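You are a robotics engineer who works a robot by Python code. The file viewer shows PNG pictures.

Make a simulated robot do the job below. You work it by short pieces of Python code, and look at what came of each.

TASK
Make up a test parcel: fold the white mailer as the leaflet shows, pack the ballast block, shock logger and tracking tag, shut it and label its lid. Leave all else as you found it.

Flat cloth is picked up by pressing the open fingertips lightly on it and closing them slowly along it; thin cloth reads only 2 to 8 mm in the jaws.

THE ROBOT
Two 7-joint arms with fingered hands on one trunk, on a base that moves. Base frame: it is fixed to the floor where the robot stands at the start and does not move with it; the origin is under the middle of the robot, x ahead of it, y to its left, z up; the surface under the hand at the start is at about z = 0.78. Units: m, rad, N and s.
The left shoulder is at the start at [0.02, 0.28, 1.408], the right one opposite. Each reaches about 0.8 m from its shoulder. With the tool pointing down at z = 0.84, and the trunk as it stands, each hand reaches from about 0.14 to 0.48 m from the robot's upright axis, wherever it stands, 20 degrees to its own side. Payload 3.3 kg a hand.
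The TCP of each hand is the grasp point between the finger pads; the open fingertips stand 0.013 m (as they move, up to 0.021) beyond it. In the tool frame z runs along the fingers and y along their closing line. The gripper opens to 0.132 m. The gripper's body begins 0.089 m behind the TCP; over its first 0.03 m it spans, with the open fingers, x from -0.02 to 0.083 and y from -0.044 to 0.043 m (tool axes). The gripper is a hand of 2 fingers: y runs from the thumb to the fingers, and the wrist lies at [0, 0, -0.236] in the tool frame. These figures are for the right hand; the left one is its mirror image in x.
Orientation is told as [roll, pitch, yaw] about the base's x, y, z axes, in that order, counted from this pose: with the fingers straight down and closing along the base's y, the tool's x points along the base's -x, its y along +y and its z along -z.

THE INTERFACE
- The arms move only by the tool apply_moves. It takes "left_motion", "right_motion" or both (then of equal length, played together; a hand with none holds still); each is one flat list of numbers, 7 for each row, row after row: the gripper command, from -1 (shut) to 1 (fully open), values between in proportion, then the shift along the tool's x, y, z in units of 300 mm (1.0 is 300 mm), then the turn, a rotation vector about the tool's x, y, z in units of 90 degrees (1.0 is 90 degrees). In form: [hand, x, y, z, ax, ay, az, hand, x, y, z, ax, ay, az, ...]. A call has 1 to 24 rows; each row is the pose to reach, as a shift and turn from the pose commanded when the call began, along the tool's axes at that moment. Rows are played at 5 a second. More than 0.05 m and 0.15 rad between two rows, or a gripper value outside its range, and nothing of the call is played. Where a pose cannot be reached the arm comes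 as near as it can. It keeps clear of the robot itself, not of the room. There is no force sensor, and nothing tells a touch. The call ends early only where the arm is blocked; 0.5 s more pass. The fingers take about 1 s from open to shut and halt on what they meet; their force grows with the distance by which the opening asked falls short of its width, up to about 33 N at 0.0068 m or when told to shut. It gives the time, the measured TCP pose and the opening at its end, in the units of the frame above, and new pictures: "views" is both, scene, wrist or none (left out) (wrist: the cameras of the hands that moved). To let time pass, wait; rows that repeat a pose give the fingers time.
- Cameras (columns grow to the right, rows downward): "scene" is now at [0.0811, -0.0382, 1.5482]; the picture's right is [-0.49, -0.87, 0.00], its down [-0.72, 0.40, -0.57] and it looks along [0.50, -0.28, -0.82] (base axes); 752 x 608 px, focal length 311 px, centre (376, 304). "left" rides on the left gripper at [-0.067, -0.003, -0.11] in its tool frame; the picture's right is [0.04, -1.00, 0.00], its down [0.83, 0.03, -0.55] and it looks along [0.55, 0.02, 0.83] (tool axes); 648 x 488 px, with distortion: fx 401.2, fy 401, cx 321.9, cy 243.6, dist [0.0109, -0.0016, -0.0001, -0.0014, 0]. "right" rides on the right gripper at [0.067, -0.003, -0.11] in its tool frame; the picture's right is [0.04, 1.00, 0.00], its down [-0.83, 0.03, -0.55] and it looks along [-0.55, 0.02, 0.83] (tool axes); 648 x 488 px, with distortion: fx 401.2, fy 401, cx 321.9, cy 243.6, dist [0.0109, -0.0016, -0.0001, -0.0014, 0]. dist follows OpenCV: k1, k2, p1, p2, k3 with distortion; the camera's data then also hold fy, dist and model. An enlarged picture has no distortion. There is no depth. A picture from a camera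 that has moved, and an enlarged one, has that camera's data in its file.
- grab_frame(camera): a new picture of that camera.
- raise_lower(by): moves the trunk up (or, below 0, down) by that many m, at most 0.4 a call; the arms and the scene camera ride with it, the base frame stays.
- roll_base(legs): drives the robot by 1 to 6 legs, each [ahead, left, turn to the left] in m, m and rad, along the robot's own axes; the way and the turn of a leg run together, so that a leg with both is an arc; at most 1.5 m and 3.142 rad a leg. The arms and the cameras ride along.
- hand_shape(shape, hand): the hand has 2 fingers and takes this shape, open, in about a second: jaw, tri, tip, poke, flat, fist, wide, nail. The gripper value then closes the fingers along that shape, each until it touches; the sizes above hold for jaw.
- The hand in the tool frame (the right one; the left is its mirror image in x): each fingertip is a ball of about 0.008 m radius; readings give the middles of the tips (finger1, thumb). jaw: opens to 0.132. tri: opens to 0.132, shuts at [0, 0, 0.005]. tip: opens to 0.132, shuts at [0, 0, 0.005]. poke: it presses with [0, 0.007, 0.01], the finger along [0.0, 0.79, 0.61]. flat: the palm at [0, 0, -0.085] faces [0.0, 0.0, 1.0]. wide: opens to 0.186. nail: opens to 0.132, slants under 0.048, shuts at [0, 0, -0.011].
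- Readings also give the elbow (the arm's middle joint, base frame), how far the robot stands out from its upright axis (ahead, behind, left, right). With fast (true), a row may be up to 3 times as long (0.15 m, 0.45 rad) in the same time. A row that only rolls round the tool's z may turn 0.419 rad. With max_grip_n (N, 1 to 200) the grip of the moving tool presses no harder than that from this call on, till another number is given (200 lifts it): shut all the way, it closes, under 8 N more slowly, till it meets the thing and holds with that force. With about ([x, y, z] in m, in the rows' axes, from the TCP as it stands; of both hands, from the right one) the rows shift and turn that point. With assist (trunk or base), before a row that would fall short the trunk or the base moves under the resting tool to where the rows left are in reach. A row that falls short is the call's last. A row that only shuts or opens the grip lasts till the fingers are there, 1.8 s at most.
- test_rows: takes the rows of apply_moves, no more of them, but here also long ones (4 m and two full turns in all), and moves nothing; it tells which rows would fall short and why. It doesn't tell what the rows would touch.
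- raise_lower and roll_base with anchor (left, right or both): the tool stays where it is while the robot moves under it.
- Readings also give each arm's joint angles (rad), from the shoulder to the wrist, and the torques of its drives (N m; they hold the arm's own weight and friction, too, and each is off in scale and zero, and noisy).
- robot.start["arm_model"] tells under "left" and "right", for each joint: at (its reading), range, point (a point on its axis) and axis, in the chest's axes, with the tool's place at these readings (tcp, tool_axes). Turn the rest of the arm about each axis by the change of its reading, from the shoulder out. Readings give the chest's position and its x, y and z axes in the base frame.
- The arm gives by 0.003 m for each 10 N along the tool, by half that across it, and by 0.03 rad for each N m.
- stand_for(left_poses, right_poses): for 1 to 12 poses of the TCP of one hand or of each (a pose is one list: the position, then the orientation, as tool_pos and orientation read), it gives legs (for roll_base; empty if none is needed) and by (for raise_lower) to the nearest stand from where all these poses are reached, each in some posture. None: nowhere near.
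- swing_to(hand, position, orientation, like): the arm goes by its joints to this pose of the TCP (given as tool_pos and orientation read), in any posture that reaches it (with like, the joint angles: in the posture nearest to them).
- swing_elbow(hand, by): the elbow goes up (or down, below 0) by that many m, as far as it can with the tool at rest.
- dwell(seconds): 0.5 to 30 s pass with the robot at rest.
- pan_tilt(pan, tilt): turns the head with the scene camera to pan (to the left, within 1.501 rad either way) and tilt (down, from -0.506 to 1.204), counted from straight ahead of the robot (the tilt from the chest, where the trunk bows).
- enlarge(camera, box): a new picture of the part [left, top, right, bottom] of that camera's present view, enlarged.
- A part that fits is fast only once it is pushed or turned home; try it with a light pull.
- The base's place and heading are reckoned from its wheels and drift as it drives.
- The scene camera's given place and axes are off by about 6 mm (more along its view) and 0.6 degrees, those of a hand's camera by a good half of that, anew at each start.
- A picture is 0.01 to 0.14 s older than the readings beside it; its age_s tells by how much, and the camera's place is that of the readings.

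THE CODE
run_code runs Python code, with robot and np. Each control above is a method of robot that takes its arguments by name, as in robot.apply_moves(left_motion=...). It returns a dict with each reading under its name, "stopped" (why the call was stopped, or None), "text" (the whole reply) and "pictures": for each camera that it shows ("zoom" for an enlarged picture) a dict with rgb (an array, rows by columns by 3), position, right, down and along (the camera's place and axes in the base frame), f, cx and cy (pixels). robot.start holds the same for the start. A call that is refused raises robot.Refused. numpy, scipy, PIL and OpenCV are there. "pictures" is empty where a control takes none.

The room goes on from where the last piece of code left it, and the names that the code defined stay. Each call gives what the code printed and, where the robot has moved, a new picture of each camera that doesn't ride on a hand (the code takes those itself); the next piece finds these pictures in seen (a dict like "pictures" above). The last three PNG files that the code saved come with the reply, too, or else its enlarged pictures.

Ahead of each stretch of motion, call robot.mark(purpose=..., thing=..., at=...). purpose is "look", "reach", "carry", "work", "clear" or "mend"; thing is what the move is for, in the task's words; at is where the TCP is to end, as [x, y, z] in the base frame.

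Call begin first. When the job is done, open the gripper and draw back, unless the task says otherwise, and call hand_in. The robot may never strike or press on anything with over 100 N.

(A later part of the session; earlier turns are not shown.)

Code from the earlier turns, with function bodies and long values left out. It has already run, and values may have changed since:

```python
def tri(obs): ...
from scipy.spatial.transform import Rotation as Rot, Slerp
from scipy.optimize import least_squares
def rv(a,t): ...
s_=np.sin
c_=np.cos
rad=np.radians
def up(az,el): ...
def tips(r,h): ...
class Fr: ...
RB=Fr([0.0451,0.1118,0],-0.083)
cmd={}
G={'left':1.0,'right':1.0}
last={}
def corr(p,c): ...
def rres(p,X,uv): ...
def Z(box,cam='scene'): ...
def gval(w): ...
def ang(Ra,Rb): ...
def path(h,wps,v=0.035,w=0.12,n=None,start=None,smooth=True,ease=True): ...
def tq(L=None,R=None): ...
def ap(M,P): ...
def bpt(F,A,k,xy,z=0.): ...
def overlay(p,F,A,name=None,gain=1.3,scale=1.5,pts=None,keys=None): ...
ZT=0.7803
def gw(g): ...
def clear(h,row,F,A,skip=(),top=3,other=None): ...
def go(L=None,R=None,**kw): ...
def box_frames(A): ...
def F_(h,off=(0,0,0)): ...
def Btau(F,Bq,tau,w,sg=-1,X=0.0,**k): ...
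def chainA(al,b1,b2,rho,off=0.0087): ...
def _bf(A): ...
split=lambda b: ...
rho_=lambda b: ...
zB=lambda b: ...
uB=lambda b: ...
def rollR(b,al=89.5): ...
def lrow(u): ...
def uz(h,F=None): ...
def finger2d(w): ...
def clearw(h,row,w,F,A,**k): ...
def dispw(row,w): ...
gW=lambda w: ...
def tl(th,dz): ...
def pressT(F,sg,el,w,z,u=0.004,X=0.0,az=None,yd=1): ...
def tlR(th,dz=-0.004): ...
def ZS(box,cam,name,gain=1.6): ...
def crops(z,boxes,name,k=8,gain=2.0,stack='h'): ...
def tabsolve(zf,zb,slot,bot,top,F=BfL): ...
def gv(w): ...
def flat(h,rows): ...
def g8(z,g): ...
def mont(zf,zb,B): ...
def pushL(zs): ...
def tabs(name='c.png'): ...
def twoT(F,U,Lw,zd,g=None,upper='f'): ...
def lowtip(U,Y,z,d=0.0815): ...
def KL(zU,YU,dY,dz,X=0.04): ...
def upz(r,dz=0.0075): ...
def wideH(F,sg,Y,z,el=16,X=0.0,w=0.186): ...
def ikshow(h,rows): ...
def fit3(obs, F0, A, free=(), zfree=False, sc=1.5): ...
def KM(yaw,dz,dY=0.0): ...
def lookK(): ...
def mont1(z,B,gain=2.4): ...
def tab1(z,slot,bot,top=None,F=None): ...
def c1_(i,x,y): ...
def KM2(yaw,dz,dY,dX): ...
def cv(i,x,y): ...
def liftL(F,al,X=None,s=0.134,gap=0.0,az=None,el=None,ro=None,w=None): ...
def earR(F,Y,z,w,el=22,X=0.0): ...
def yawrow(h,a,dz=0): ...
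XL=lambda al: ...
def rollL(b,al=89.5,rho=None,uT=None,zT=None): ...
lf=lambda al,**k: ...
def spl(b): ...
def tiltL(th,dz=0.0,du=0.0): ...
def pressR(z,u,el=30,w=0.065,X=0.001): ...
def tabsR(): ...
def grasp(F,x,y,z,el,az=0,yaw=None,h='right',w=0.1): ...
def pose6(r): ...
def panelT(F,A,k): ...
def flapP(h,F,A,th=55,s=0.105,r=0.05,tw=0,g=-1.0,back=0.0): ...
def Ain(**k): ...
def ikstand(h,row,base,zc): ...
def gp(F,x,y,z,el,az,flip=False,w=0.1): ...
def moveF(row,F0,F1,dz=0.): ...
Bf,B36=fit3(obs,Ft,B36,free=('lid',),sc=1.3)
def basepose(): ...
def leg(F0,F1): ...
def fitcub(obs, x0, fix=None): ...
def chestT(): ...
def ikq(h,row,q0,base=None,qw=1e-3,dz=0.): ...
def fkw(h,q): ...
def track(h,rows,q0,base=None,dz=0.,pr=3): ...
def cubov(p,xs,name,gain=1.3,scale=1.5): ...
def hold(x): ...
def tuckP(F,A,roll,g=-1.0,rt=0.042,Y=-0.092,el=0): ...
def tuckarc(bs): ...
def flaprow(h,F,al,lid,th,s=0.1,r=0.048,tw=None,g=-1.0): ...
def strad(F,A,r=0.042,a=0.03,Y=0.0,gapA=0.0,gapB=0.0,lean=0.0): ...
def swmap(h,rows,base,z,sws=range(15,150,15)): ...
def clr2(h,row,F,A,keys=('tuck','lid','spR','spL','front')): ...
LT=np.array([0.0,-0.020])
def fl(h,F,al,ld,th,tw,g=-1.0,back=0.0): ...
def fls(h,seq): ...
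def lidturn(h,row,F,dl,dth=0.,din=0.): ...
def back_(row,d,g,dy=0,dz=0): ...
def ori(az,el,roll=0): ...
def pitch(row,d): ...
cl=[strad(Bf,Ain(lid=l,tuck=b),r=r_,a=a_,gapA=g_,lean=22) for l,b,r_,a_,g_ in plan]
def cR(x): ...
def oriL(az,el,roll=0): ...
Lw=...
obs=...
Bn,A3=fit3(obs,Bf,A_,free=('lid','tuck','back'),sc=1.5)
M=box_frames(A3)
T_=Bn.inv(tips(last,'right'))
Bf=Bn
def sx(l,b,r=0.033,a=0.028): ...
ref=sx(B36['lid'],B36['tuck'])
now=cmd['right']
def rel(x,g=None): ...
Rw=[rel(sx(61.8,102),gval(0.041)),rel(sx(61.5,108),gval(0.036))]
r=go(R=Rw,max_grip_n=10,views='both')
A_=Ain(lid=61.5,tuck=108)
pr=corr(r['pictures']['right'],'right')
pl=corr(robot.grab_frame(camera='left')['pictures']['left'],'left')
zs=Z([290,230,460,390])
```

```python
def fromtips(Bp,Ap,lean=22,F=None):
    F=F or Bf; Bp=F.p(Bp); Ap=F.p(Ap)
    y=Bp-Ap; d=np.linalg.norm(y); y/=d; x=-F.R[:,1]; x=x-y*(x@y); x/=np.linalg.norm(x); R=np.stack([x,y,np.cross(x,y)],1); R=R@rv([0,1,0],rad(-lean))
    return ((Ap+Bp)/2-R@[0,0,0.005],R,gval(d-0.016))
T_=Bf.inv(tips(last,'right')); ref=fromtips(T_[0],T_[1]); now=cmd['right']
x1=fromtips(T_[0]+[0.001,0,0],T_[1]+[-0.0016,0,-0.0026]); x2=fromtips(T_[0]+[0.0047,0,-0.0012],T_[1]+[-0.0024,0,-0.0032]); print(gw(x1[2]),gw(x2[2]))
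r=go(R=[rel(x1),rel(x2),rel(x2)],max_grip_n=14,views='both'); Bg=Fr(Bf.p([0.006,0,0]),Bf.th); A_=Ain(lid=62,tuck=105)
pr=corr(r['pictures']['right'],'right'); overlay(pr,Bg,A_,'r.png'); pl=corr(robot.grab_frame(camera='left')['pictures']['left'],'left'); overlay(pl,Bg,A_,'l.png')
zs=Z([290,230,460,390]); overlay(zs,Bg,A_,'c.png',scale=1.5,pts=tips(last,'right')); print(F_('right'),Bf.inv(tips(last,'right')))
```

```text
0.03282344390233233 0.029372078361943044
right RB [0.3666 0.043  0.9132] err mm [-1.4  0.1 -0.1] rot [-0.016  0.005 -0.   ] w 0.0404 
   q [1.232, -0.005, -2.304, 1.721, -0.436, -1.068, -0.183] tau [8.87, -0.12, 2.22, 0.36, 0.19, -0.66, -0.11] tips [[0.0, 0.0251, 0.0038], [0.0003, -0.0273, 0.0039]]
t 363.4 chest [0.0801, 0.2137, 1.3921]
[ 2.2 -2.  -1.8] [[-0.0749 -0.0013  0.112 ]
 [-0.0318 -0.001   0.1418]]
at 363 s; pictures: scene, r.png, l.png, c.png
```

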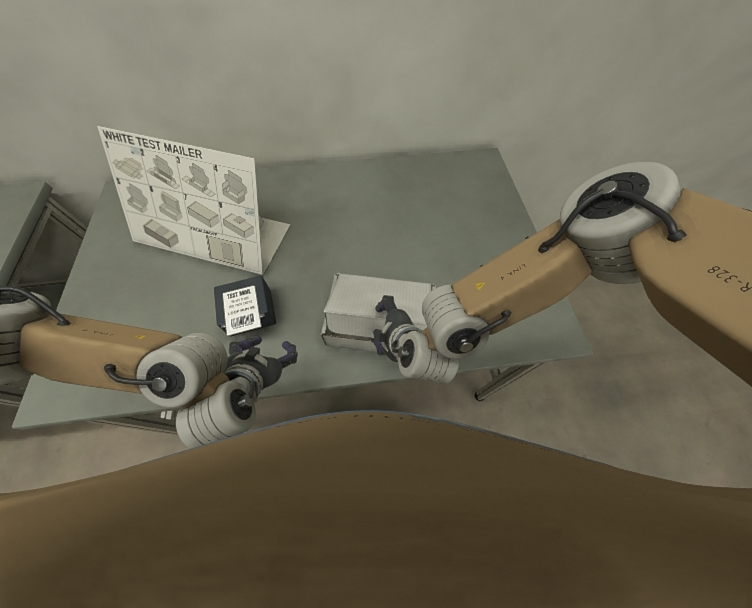

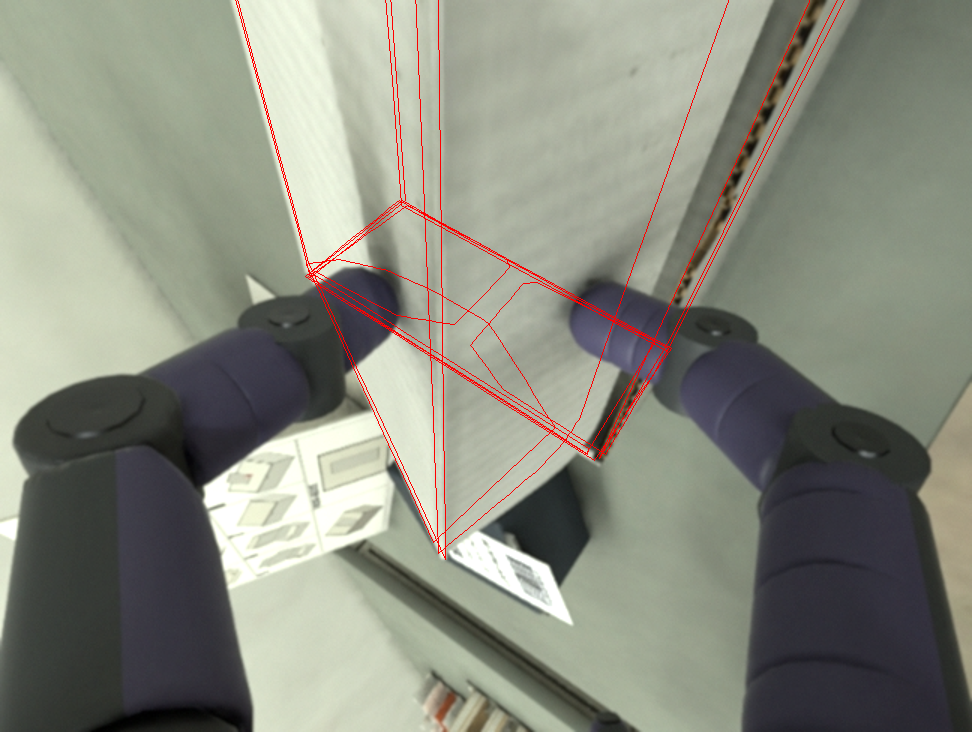

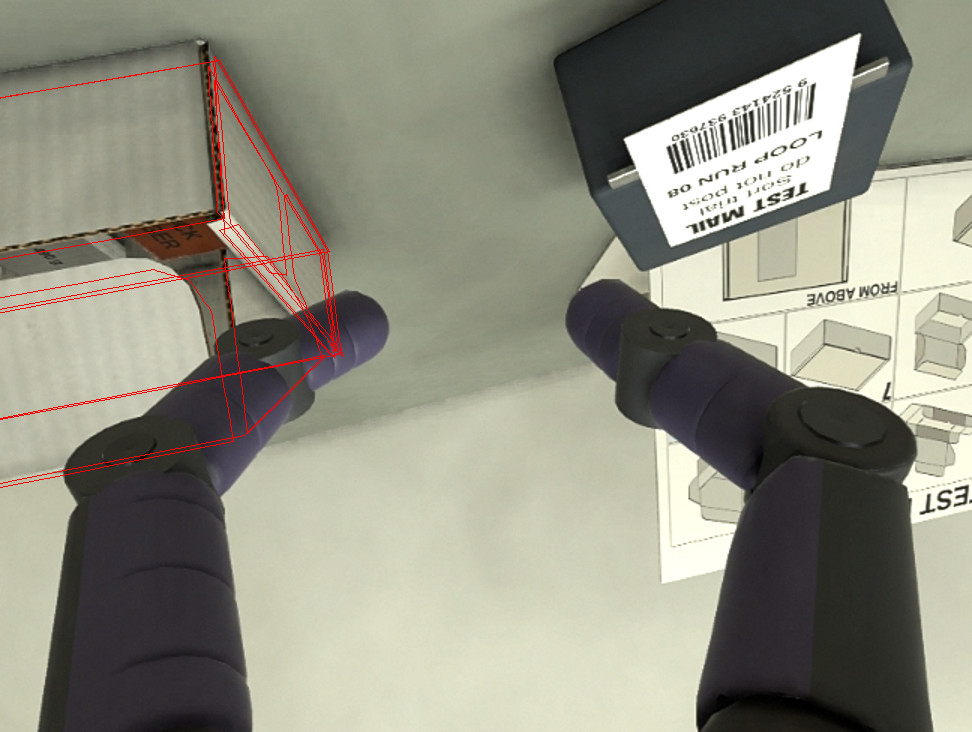

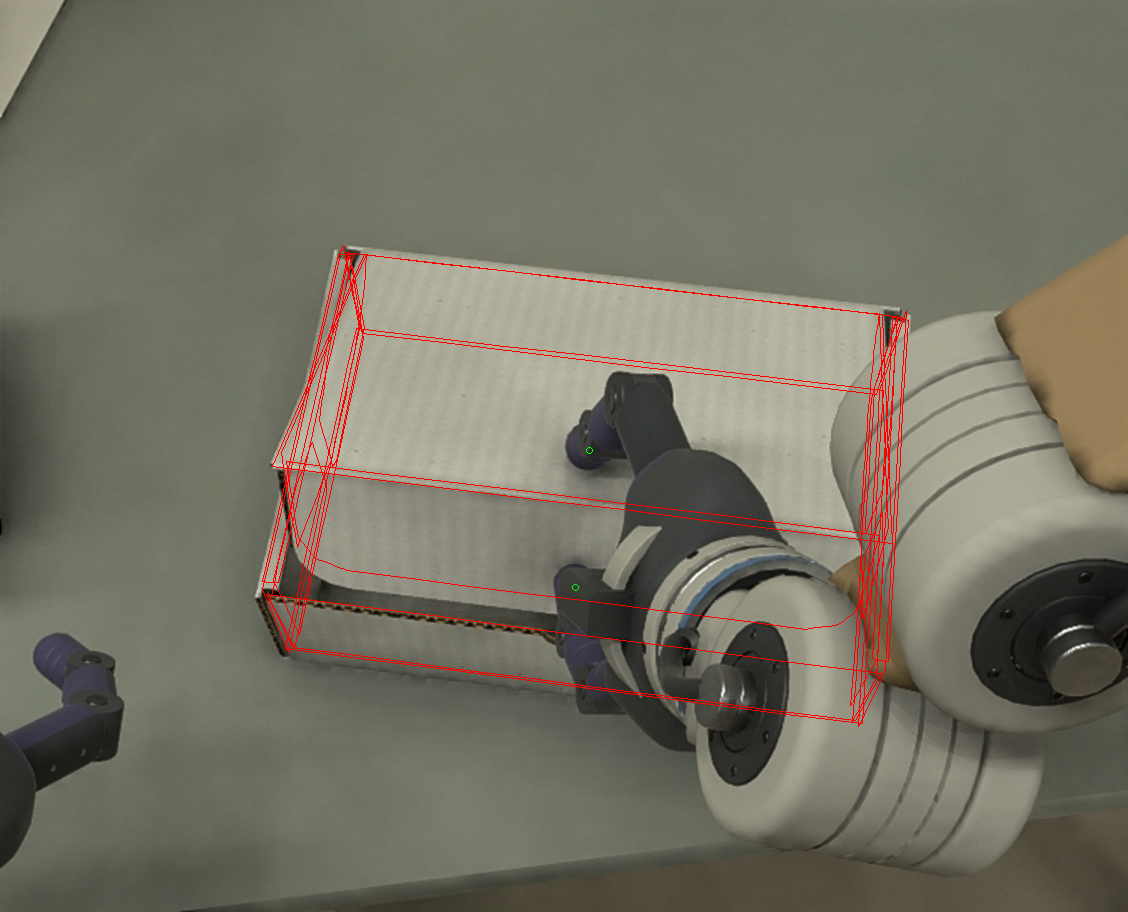

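```python
obs=[(zs,'front',(-0.154,0.1235,-0.003),(261,597)),(zs,'base',(-0.085,0.1265,-0.003),(285,657)),(zs,'lid',(0.314,0.115,-0.0015),(273,464)),(zs,'back',(0.155,0.1235,-0.0015),(346,248)),
     (zs,'back',(0.155,-0.1235,-0.0015),(899,310)),(zs,'tuck',(0.381,0.092,-0.003),(343,586)),(zs,'front',(-0.154,0.013,-0.0015),(545,632)),
     (pr,'lid',(0.314,0.115,-0.0015),(443,555)),(pr,'front',(-0.154,0.1235,-0.0015),(601,459))]
Bn,A3=fit3(obs,Bg,Ain(lid=62,tuck=101),free=('lid','tuck','back','front'),sc=1.5)
print('tuck tip',Bn.inv(bpt(Bn,A3,'tuck',(0.381,0),-0.003)),'wall',Bn.inv(bpt(Bn,A3,'front',(-0.154,0),0)))
for l in(64,66,68,70): A=dict(A3); A['lid']=l; print(l,Bn.inv(bpt(Bn,A,'tuck',(0.381,0),-0.003)))
za=Z([360,0,648,320],'right'); overlay(za,Bn,A3,'a.png',scale=1.5,keys=('tuck','front'))
zb=Z([0,110,190,250],'left'); overlay(zb,Bn,A3,'b.png',scale=1.5,keys=('tuck','front'))
```

```text
shift mm [0.6 0.2 0. ] yaw 0.19 {'lid': np.float64(63.7), 'tuck': np.float64(100.4), 'back': np.float64(89.7), 'front': np.float64(87.6)} res [ 5.  2.  0.  0.  1.  0. -1. -1.  3. -0.  0.  0. -7. -2.  0.  1. -0. -0.  0.]
tuck tip [-0.0799 -0.      0.0789] wall [-0.0835  0.      0.0705]
64 [-0.08    0.      0.0779]
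66 [-0.0801  0.      0.0723]
68 [-0.08   -0.      0.0666]
70 [-0.0798 -0.      0.0609]
at 363 s; pictures: a.png, b.png
```

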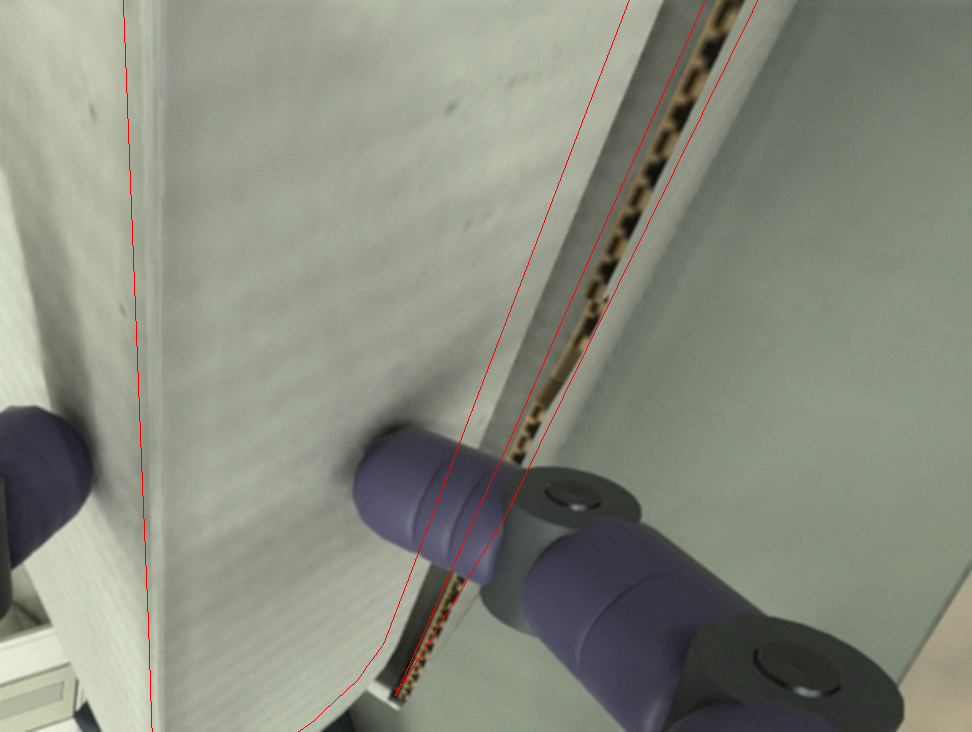

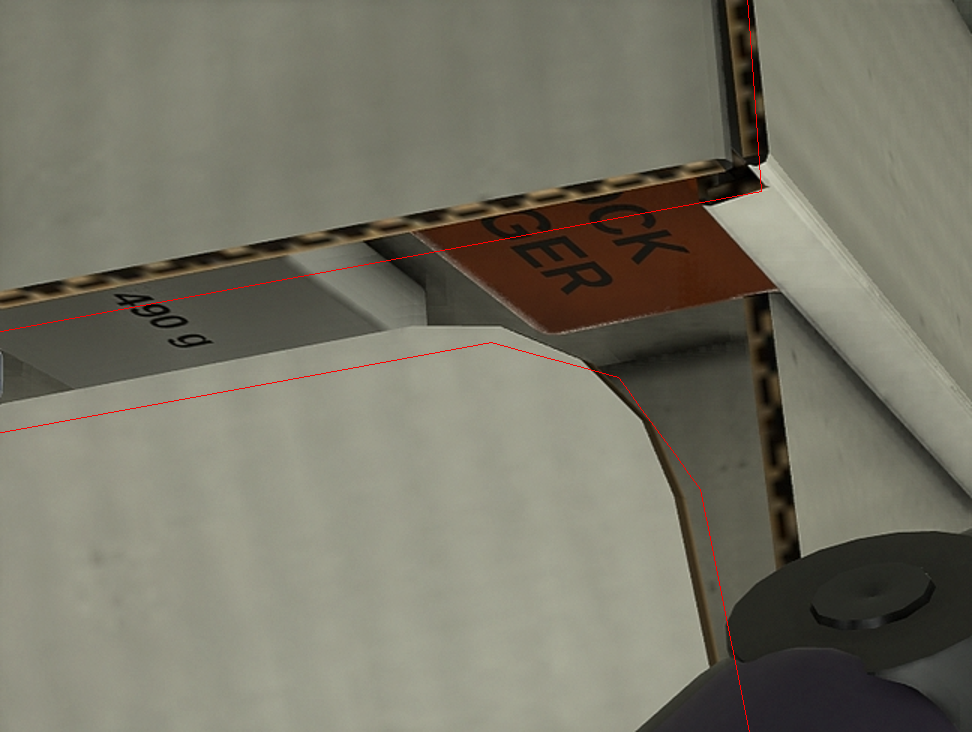

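```python
Bf=Bn; B36.update(A3)
Hh=bpt(Bf,B36,'lid',(0.155,0),-0.0015); axl=-Bf.R[:,1]; now=cmd['right']; g_=G['right']
Rw=[(Hh+rv(axl,rad(d))@(now[0]-Hh)+Bf.R@[0.0005,0,0],rv(axl,rad(d))@now[1],g_) for d in(1.5,4,6.5,8.5)]
print(tq(R=Rw))
r=go(R=Rw,views='both'); A_=Ain(lid=72.2,tuck=101)
pr=corr(r['pictures']['right'],'right'); overlay(pr,Bf,A_,'r.png'); pl=corr(robot.grab_frame(camera='left')['pictures']['left'],'left'); overlay(pl,Bf,A_,'l.png',keys=('lid',))
zs=Z([290,230,460,390]); overlay(zs,Bf,A_,'c.png',scale=1.5,pts=tips(last,'right'),keys=('lid','base')); print(F_('right'),Bf.inv(tips(last,'right')))
```

```text
every row is in reach
right RB [0.3616 0.0453 0.8898] err mm [-0.2  0.6 -1.5] rot [-0.012  0.    -0.   ] w 0.0404 
   q [1.157, -0.138, -2.503, 1.613, -0.265, -1.234, -0.197] tau [7.33, -1.27, 1.91, 0.34, 0.05, -0.44, -0.14] tips [[0.0007, 0.0245, 0.0037], [0.0003, -0.0292, 0.0041]]
t 364.5 chest [0.0802, 0.2139, 1.3921]
[ 1.6 -1.8 -2.2] [[-0.0836 -0.001   0.0863]
 [-0.0445 -0.0001  0.1232]]
at 365 s; pictures: scene, r.png, l.png, c.png
```

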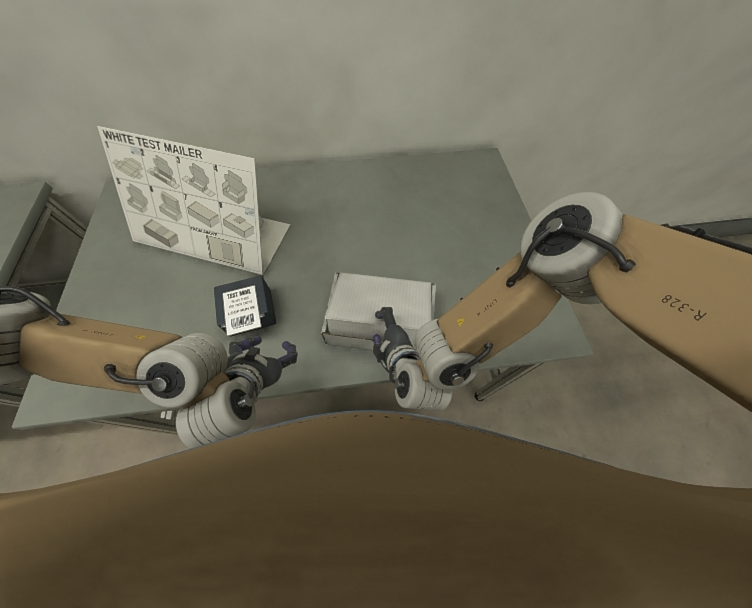

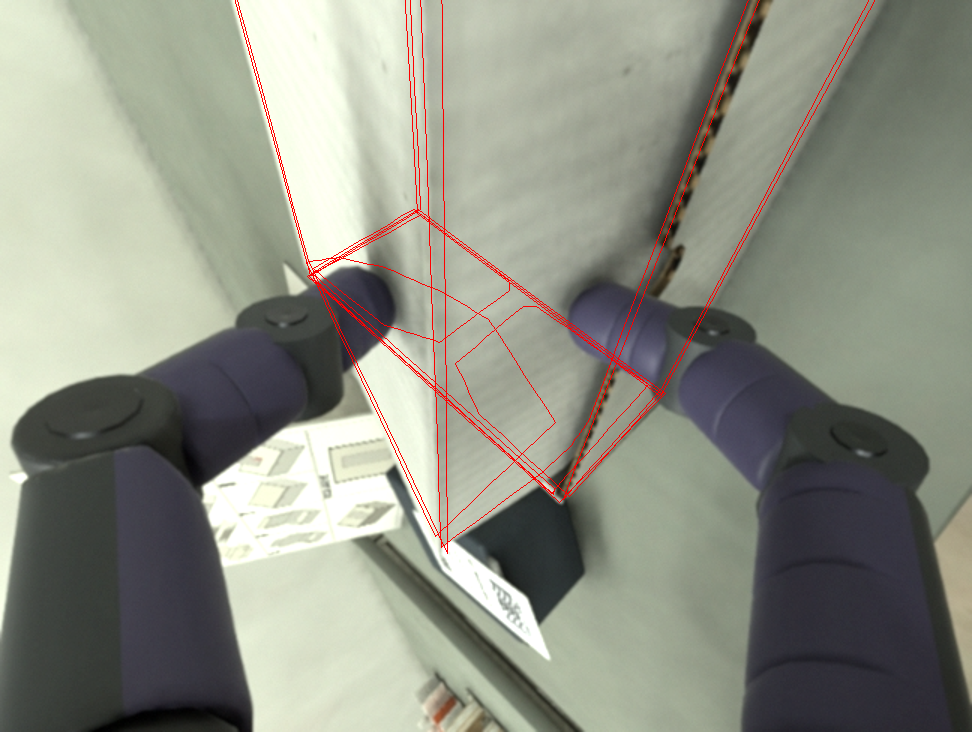

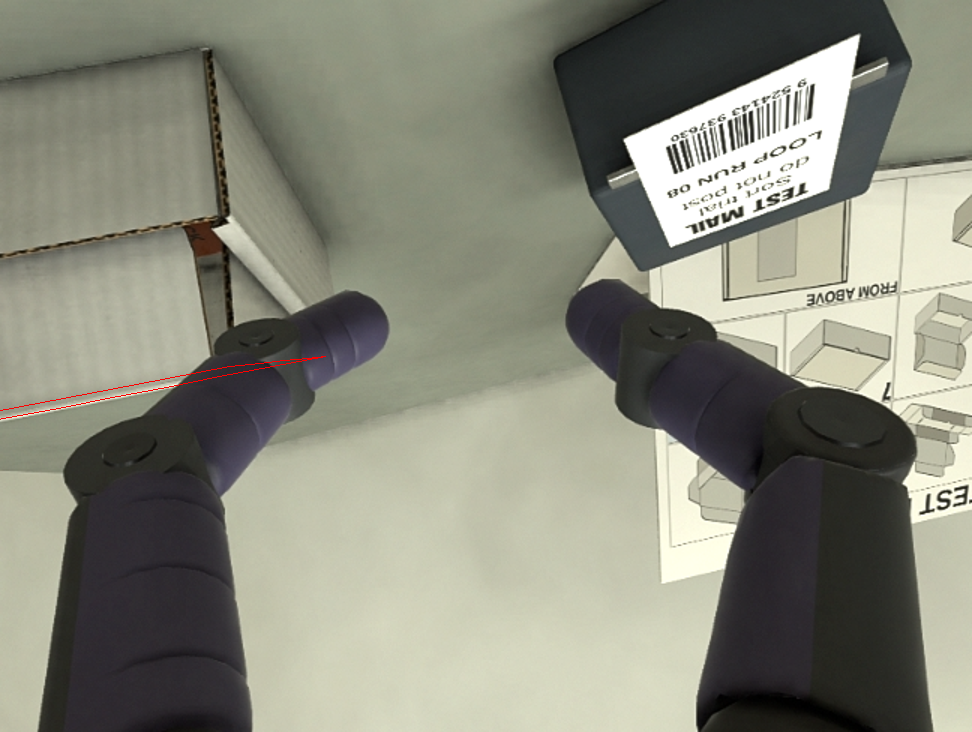

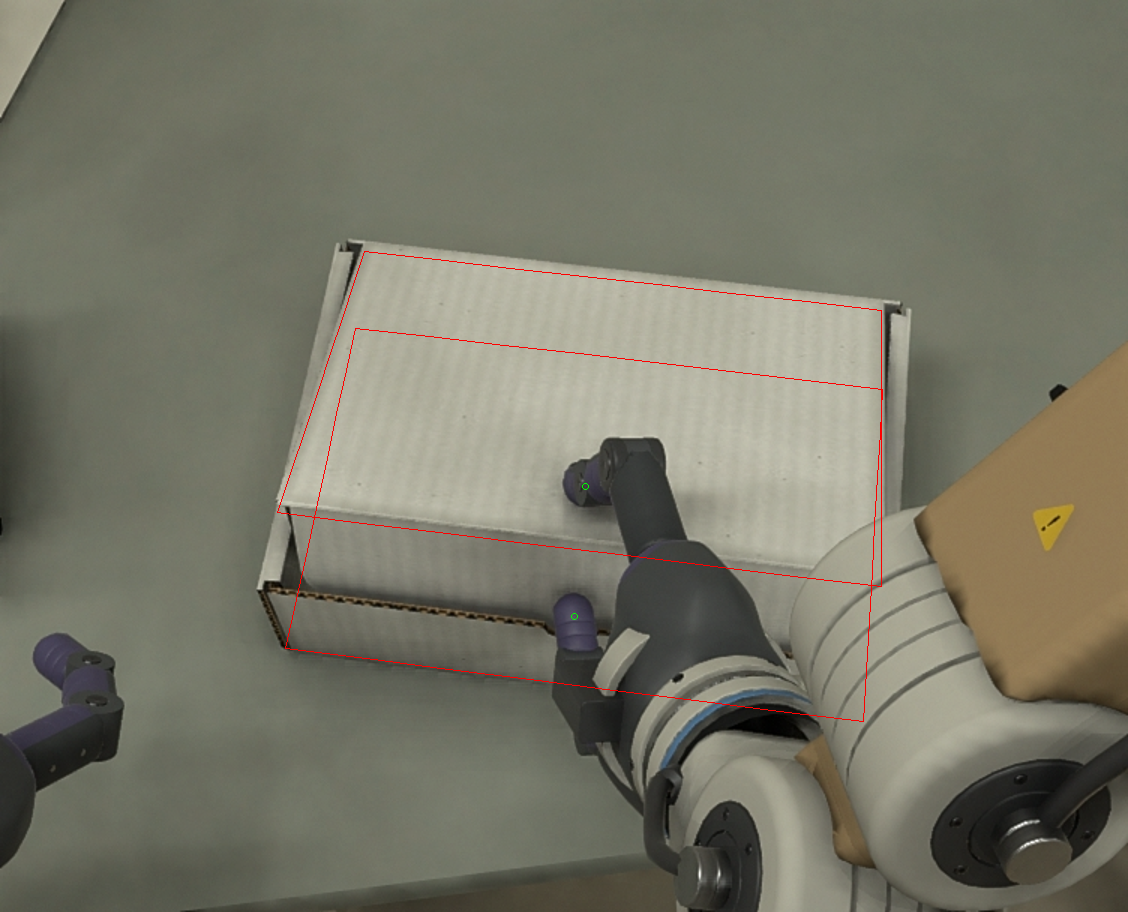

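```python
Bf=Fr(Bf.p([0.003,0,0]),Bf.th)
T_=Bf.inv(tips(last,'right')); print(T_); ref=fromtips(T_[0],T_[1]); now=cmd['right']
pts=[((-0.048,0.122),(-0.099,0.092)),((-0.049,0.118),(-0.111,0.096)),((-0.0505,0.109),(-0.118,0.092)),((-0.051,0.098),(-0.121,0.085)),((-0.051,0.088),(-0.122,0.077)),((-0.0505,0.082),(-0.122,0.072)),((-0.0505,0.0785),(-0.122,0.069))]
Rw=[rel(fromtips([b[0],0,b[1]],[a[0],0,a[1]])) for a,b in pts]
print(tq(R=Rw),[round(gw(x[2]),3) for x in Rw])
r=go(R=Rw,max_grip_n=200,views='both'); A_=Ain(lid=90.3,tuck=85)
pr=corr(r['pictures']['right'],'right'); overlay(pr,Bf,A_,'r.png',keys=('lid',)); pl=corr(robot.grab_frame(camera='left')['pictures']['left'],'left'); overlay(pl,Bf,A_,'l.png',keys=('lid',))
zs=Z([290,230,460,390]); overlay(zs,Bf,A_,'c.png',scale=1.5,pts=tips(last,'right'),keys=('lid',)); print(F_('right'),Bf.inv(tips(last,'right')))
```

```text
[[-0.0866 -0.001   0.0863]
 [-0.0475 -0.0001  0.1232]]
every row is in reach [0.043, 0.05, 0.054, 0.055, 0.056, 0.056, 0.056]
right RB [0.3459 0.0497 0.8599] err mm [ 0.   0.  -1.6] rot [-0.017 -0.005 -0.001] w 0.0563 
   q [1.145, 0.103, -2.105, 1.475, -0.532, -0.463, -0.244] tau [7.5, -0.91, 1.85, 1.3, 0.08, 0.06, -0.04] tips [[0.0002, 0.0357, 0.0053], [0.0002, -0.0367, 0.0036]]
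t 366.8 chest [0.0805, 0.2149, 1.3908]
[ 0.5  1.5 -8.7] [[-0.1223  0.0008  0.066 ]
 [-0.0509 -0.001   0.0778]]
at 367 s; pictures: scene, r.png, l.png, c.png
```

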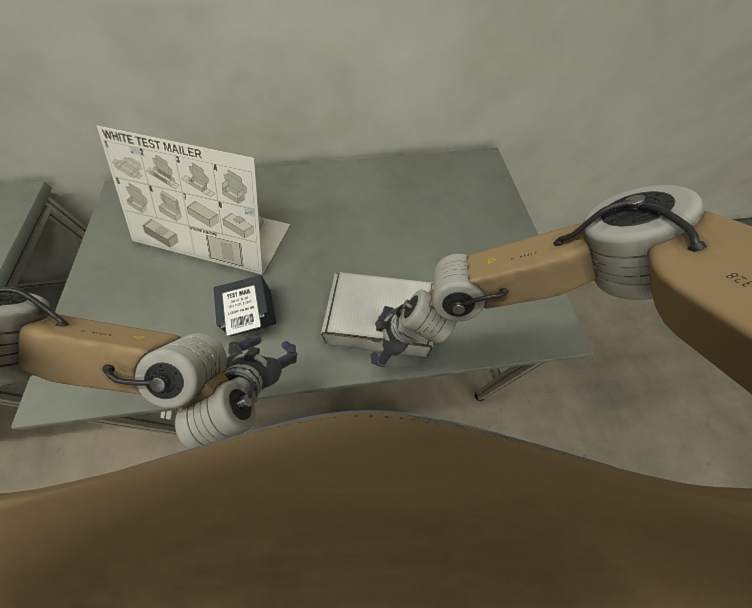

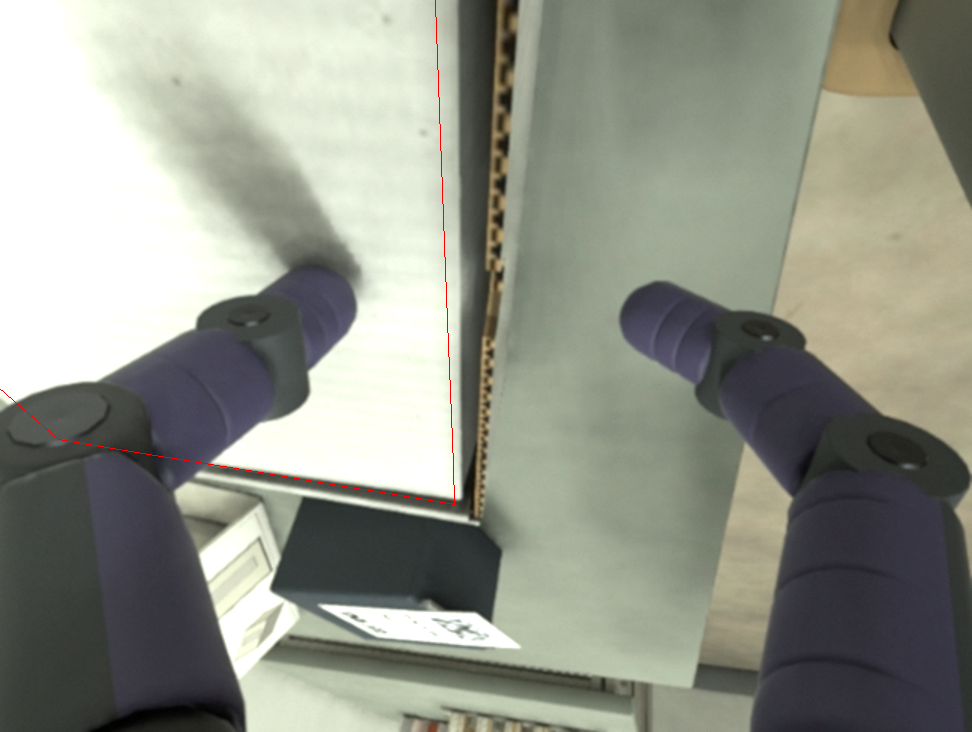

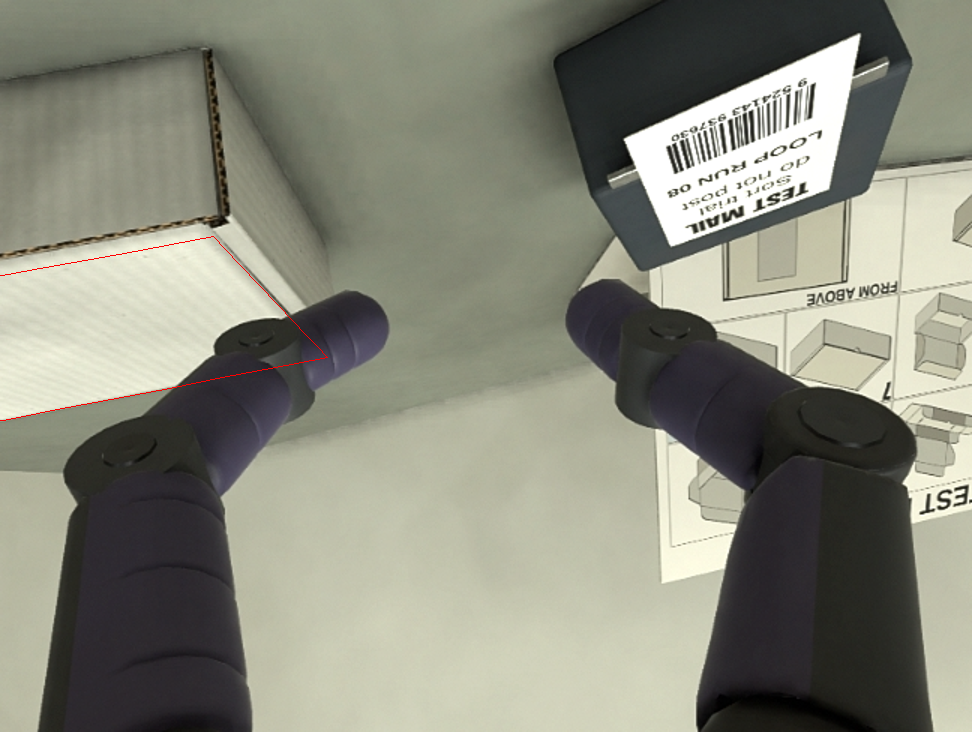

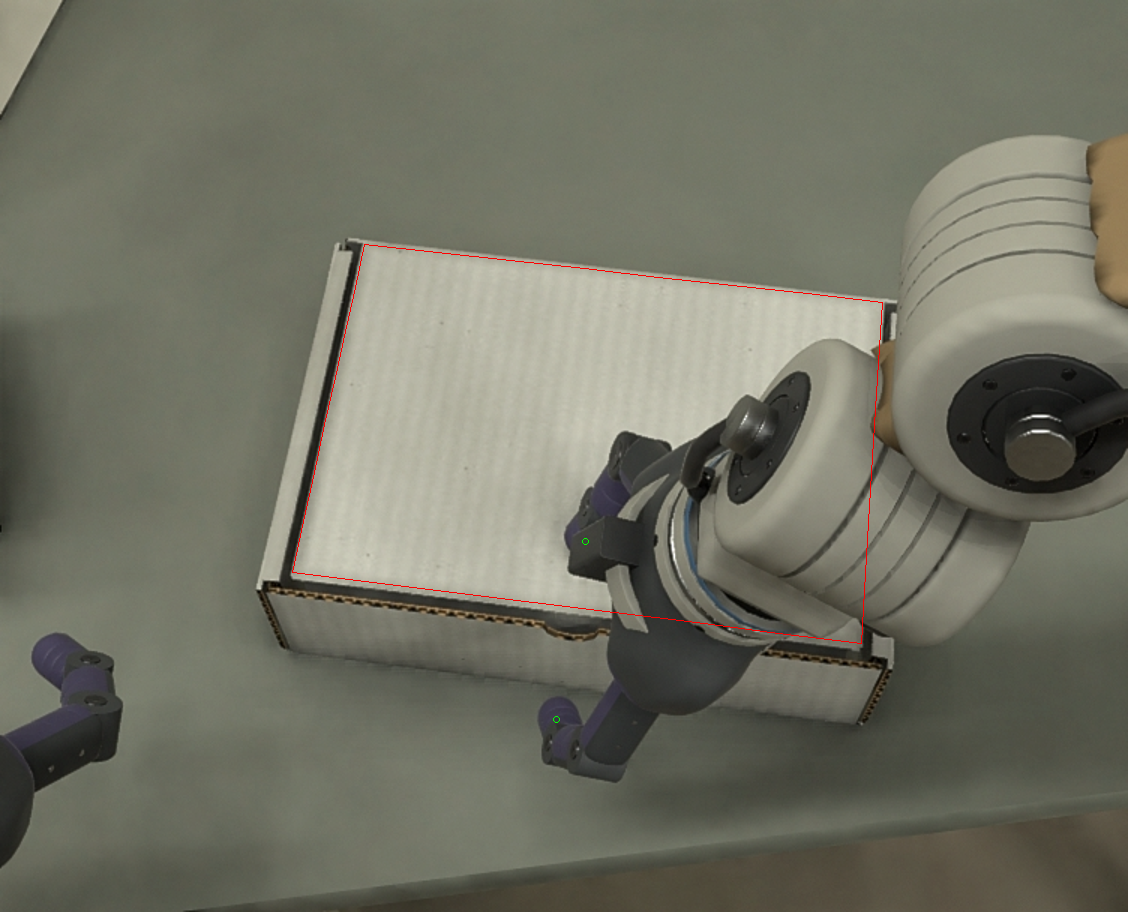

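```python
zl1=ZS([200,268,285,345],'scene','a.png',1.1); zl2=ZS([360,0,620,195],'left','b.png',1.0); zl3=ZS([170,370,380,470],'right','c.png',1.0)
```

```text
at 367 s; pictures: a.png, b.png, c.png
```

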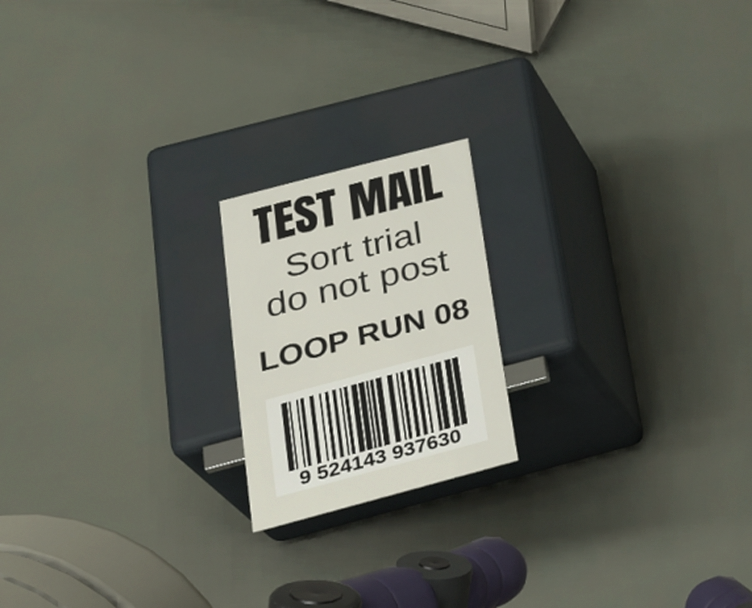

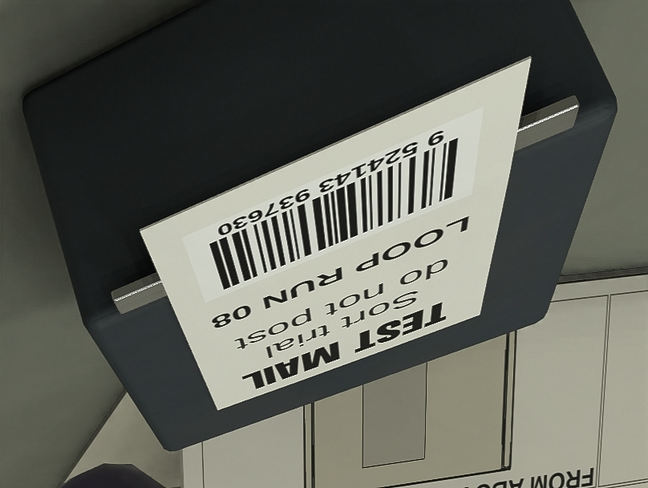

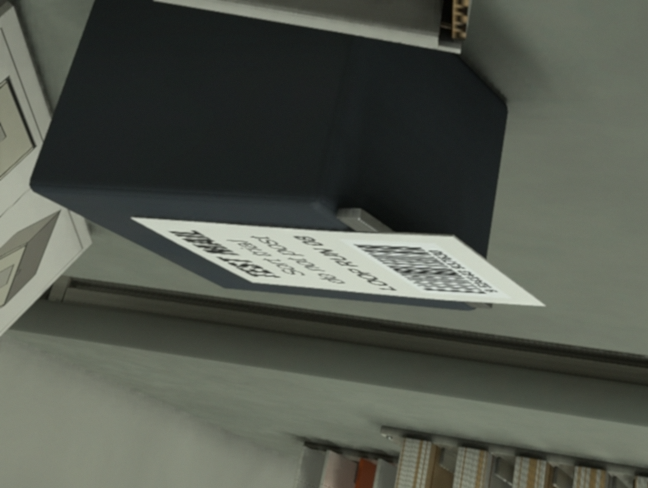

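```python
LC=[]
for a,b,c in(((252,532),(531,58),(545,305)),((519,461),(140,231),(455,235)),((469,138),(217,410),(132,218)),((220,201),(480,315),(252,283))):
    X,res=tri([(zl1,)+a,(zl2,)+b]); X3,res3=tri([(zl1,)+a,(zl2,)+b,(zl3,)+c]); LC.append(X); print(RB.inv(X)-[0,0,ZT],np.round(res,4),RB.inv(X3)-[0,0,ZT],np.round(res3,4))
LC=np.array(LC)
# pose from the left camera alone, with the known size
def fitlabel(obs,x0):
    cs=np.array([[-0.058,0.038,0],[-0.058,-0.038,0],[0.058,-0.038,0],[0.058,0.038,0]])
    def f(x):
        W=x[:3]+cs@Rot.from_rotvec(x[3:]).as_matrix().T
        return np.concatenate([rres(p,W[i],np.array(uv,float)) for p,i,uv in obs])
    s=least_squares(f,x0); print('res mm',(s.fun*1000).round(1)); return s.x[:3],Rot.from_rotvec(s.x[3:]).as_matrix()
d_=(LC[2]+LC[3]-LC[0]-LC[1]); yaw=np.arctan2(d_[1],d_[0]); print('yaw RB',np.degrees(yaw-RB.th),'vs box',np.degrees(yaw-Bf.th))
Pl,Rl=fitlabel([(zl2,0,(531,58)),(zl2,1,(140,231)),(zl2,2,(217,410)),(zl2,3,(480,315))],np.r_[LC.mean(0),0,0,yaw]); print(RB.inv(Pl)-[0,0,ZT],RB.inv(LC.mean(0))-[0,0,ZT],Rot.from_matrix(RB.R.T@Rl).as_euler('xyz',degrees=True))
Lf=Fr(LC.mean(0),yaw)
for a,b in(((205,470),(578,104)),((549,378),(116,301))): X,res=tri([(zl1,)+a,(zl2,)+b]); print('bar',Lf.inv(X),np.round(res,4))
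for a,b in(((171,447),(617,106)),((571,347),(85,325))): X,res=tri([(zl1,)+a,(zl2,)+b]); print('disp',Lf.inv(X),np.round(res,4))
print(Bf.inv(Lf.o),basepose().inv(Lf.o))
```

```text
[0.4101 0.3884 0.0696] [0.0008 0.0008] [0.4077 0.3866 0.0737] [0.0008 0.0023 0.0017]
[0.4207 0.3114 0.0712] [0.0008 0.0008] [0.419  0.3109 0.0738] [0.0008 0.0017 0.001 ]
[0.5351 0.3298 0.0712] [0.0011 0.0011] [0.5321 0.3291 0.0744] [0.0011 0.0024 0.0015]
[0.5236 0.4062 0.0705] [0.0008 0.0008] [0.5205 0.4046 0.0744] [0.0007 0.0026 0.0021]
yaw RB 9.044275248475522 vs box 24.70090519648135
res mm [ 0.2 -0.  -0.2  0.   0.3 -0.1 -0.3  0.1]
[0.4684 0.3569 0.0725] [0.4724 0.3589 0.0706] [-0.0825  0.4168  9.207 ]
bar [-0.0325  0.0507 -0.0016] [0.0007 0.0007]
bar [-0.0337 -0.0507  0.0003] [0.0005 0.0005]
disp [-0.0204  0.0609 -0.0042] [0.0007 0.0007]
disp [-0.0255 -0.0594 -0.0005] [0.0018 0.0018]
[-0.0493  0.3303  0.067 ] [0.4116 0.3155 0.8509]
at 367 s; pictures: none, as the robot has not moved
```

```python
Lf=Fr(Pl,RB.th+rad(9.15))
def labP(el=6,dyaw=0,cam=1,x=-0.046,g=-1.0,back=0.0,Y=0.0):
    z=up(dyaw,el); c=np.array([-s_(rad(dyaw)),c_(rad(dyaw)),0])*cam; xx=-c; R=Lf.r(np.stack([xx,np.cross(z,xx),z],1))
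    return (Lf.p([x,Y,0])-R@[0,0,0.005+back],R,g)
ZL=0.072
def onlid(row,slope,lift=0.0,dz=-0.002):
    """row: grasp on the dispenser -> the same grasp with the label's far edge on the lid"""
    Q=Bf.R@rv([0,1,0],rad(slope)); far=Bf.p([LT[0]+0.058,LT[1],ZL+dz+lift])
    return (far+Q@(Lf.inv(row[0])-[0.058,0,0]),Q@Lf.R.T@row[1],row[2])
Ac=Ain(lid=91,tuck=85,dustL=89,dustR=89)
for dy in(0,-15,-30):
  for sl in(14,18,22):
    x=onlid(labP(6,dy),sl); print(dy,sl,clear('left',x,Bf,Ac,top=3),'wrist',basepose().inv(x[0]-0.236*x[1][:,2]).round(3))
for dy in(0,-15,-30):
  for cam in(1,-1):
    g_=labP(6,dy,cam,g=gval(0.025)); pre=labP(10,dy,cam,g=gval(0.03),back=0.04)
    rows=path('left',[pre,g_],v=0.06,w=0.2); t1=tq(L=rows)
    up_=(g_[0]+[0,0,0.06],g_[1],-1); x=onlid(labP(6,dy,cam),18)
    print(dy,cam,round(np.degrees(ang(cmd['left'][1],pre[1]))),t1[:170],'||',tq(L=rows+path('left',[up_,(x[0]+[0,0,0.03],x[1],-1),x],start=g_,v=0.06,w=0.2))[:200])
```

```text
0 14 fmid-front -5, fmid-tuck -2, fmid-lid -2 wrist [ 0.145 -0.001  0.961]
0 18 fmid-front 5, fhub1-front 6, fmid-lid 7 wrist [ 0.153 -0.002  0.984]
0 22 fhub1-front 14, fmid-front 15, fmid-lid 17 wrist [ 0.163 -0.003  1.006]
-15 14 fmid-front -5, fmid-lid -2, fmid-tuck -2 wrist [0.161 0.06  0.96 ]
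-15 18 fhub1-front 4, fmid-front 5, fmid-lid 7 wrist [0.169 0.059 0.982]
-15 22 fhub1-front 13, fmid-front 15, fmid-lid 16 wrist [0.179 0.057 1.003]
-30 14 fhub1-front -6, fmid-front -6, fmid-tuck -3 wrist [0.192 0.114 0.954]
-30 18 fhub1-front 0, fmid-front 4, fmid-tuck 5 wrist [0.2   0.113 0.974]
-30 22 fhub1-front 10, fmid-front 14, fhub1-tuck 14 wrist [0.209 0.111 0.994]
0 1 78 left hand would fall short: row 9 (row 9: joint 3 at its end (1 is at the shoulder); short by 0.012 m and 0.017 rad; another posture of the arm reaches the last pose; wit || left hand would fall short: row 9, 16, 17, 18 (row 9: joint 3 at its end (1 is at the shoulder); short by 0.012 m and 0.017 rad; the last pose is in reach with the trunk moved by -0.1 m; with assist t
0 -1 116 left hand would fall short: row 8, 9, 10, 11, 12 (row 8: joint 3, 6, 7 at its end (1 is at the shoulder); short by 0.004 m and 0.052 rad; another posture of the arm reach || left hand would fall short: row 8, 9, 10, 11, 12, 13, 14, 15, 19, 20, 21 (row 8: joint 3, 6, 7 at its end (1 is at the shoulder); short by 0.004 m and 0.052 rad; the last pose is in reach with the tru
-15 1 84 left hand would fall short: row 8, 9 (row 8: joint 3, 5 at its end (1 is at the shoulder); short by 0.017 m and 0.122 rad; another posture of the arm reaches the last pos || left hand would fall short: row 8, 9, 10, 11, 12, 15, 16, 17, 18 (row 8: joint 3, 5 at its end (1 is at the shoulder); short by 0.017 m and 0.122 rad; another posture of the arm reaches the last pose;
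-15 -1 109 left hand would fall short: row 6, 7, 8, 9, 10, 11, 12 (row 6: joint 3, 6, 7 at its end (1 is at the shoulder); short by 0.006 m and 0.07 rad; another posture of the arm  || left hand would fall short: row 6, 7, 8, 9, 10, 11, 12, 13, 14, 15, 16, 17, 18, 19, 20, 21 (row 6: joint 3, 6, 7 at its end (1 is at the shoulder); short by 0.006 m and 0.07 rad; another posture of th
-30 1 91 left hand would fall short: row 6, 7, 8, 9, 10 (row 6: joint 3, 6 at its end (1 is at the shoulder); short by 0.004 m and 0.052 rad; another posture of the arm reaches th || left hand would fall short: row 6, 7, 8, 9, 10, 11, 12, 13, 14, 15, 16, 17, 18, 19 (row 6: joint 3, 6 at its end (1 is at the shoulder); short by 0.004 m and 0.052 rad; another posture of the arm reac
-30 -1 102 left hand would fall short: row 4, 5, 6, 7, 8, 9, 10, 11 (row 4: joint 3, 5 at its end (1 is at the shoulder); short by 0.012 m and 0.14 rad; another posture of the arm r || left hand would fall short: row 4, 5, 6, 7, 8, 9, 10, 11, 12, 13, 14, 15, 16, 17, 18, 19, 20 (row 4: joint 3, 5 at its end (1 is at the shoulder); short by 0.012 m and 0.14 rad; another posture of the
at 367 s; pictures: scene
```

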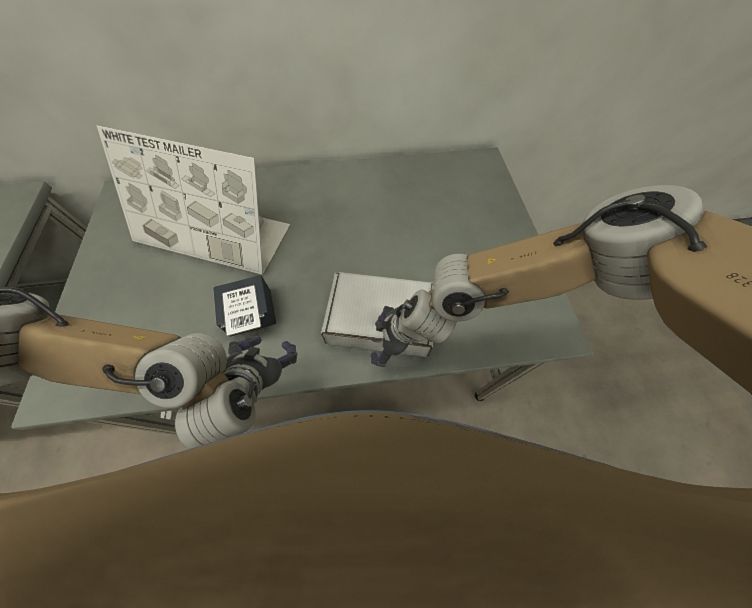

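```python
def placeP(el,dyaw,hz,cam=1,g=-1.0,L_=0.105):
    z=up(dyaw,el); c=np.array([-s_(rad(dyaw)),c_(rad(dyaw)),0])*cam; xx=-c; R=Bf.r(np.stack([xx,np.cross(z,xx),z],1))
    X=LT[0]+0.058-np.sqrt(L_**2-hz**2)
    return (Bf.p([X,LT[1],ZL+hz])-R@[0,0,0.003],R,g)
for el in(30,38,45):
    for hz in(0.018,0.024):
        x=placeP(el,-10,hz); xo=(x[0],x[1],gval(0.012)); print(el,hz,clear('left',x,Bf,Ac,top=2),'| open',clear('left',xo,Bf,Ac,top=2),basepose().inv(x[0]-0.236*x[1][:,2]).round(3))
for el in(20,28):
  for dy in(0,-12):
    g_=labP(el,dy,1,g=gval(0.025)); pre=labP(el+3,dy,1,g=gval(0.03),back=0.035)
    rows=path('left',[pre,g_],v=0.04,w=0.14); t1=tq(L=rows)
    up_=(g_[0]+[0,0,0.06],g_[1],-1); x=placeP(40,dy,0.02)
    print(el,dy,t1[:170],'||',tq(L=rows+path('left',[up_,(x[0]+[0,0,0.05],x[1],-1),x],start=g_,v=0.06,w=0.2))[:200])
```

```text
30 0.018 fhub2-lid -2, fmid-front -2 | open fhub2-lid -6, fmid-front -6 [0.17  0.032 0.993]
30 0.024 fmid-front 3, fhub2-lid 4 | open fhub2-lid -0, fmid-front -0 [0.171 0.032 0.999]
38 0.018 fhub2-lid 1, fmid-front 3 | open fhub2-lid -2, fhub2-tuck -2 [0.187 0.026 1.021]
38 0.024 fhub2-lid 7, fhub2-tuck 9 | open fhub2-lid 4, fhub2-tuck 4 [0.189 0.026 1.027]
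45 0.018 ftip-lid 4, fhub2-lid 4 | open ftip-lid -0, fhub2-lid 1 [0.206 0.02  1.043]
45 0.024 ftip-lid 10, fhub2-lid 10 | open ftip-lid 6, fhub2-lid 7 [0.207 0.02  1.049]
20 0 every row is in reach || left hand would fall short: row 19 (row 19: the arm would meet the robot's body; short by 0.014 m and 0.017 rad; another posture of the arm reaches the last pose; with assist the robot looks for a pla
20 -12 left hand would fall short: row 11, 12 (row 11: joint 3, 5 at its end (1 is at the shoulder); short by 0.008 m and 0.035 rad; another posture of the arm reaches the last  || left hand would fall short: row 11, 12, 19 (row 11: joint 3, 5 at its end (1 is at the shoulder); short by 0.008 m and 0.035 rad; another posture of the arm reaches the last pose; with assist the robo
28 0 every row is in reach || left hand would fall short: row 19 (row 19: the arm would meet the robot's body; short by 0.01 m and 0.017 rad; another posture of the arm reaches the last pose; with assist the robot looks for a plac
28 -12 left hand would fall short: row 11, 12 (row 11: joint 3, 5 at its end (1 is at the shoulder); short by 0.016 m and 0.052 rad; another posture of the arm reaches the last  || left hand would fall short: row 11, 12, 13, 19 (row 11: joint 3, 5 at its end (1 is at the shoulder); short by 0.016 m and 0.052 rad; another posture of the arm reaches the last pose; with assist the
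at 367 s; pictures: scene
```

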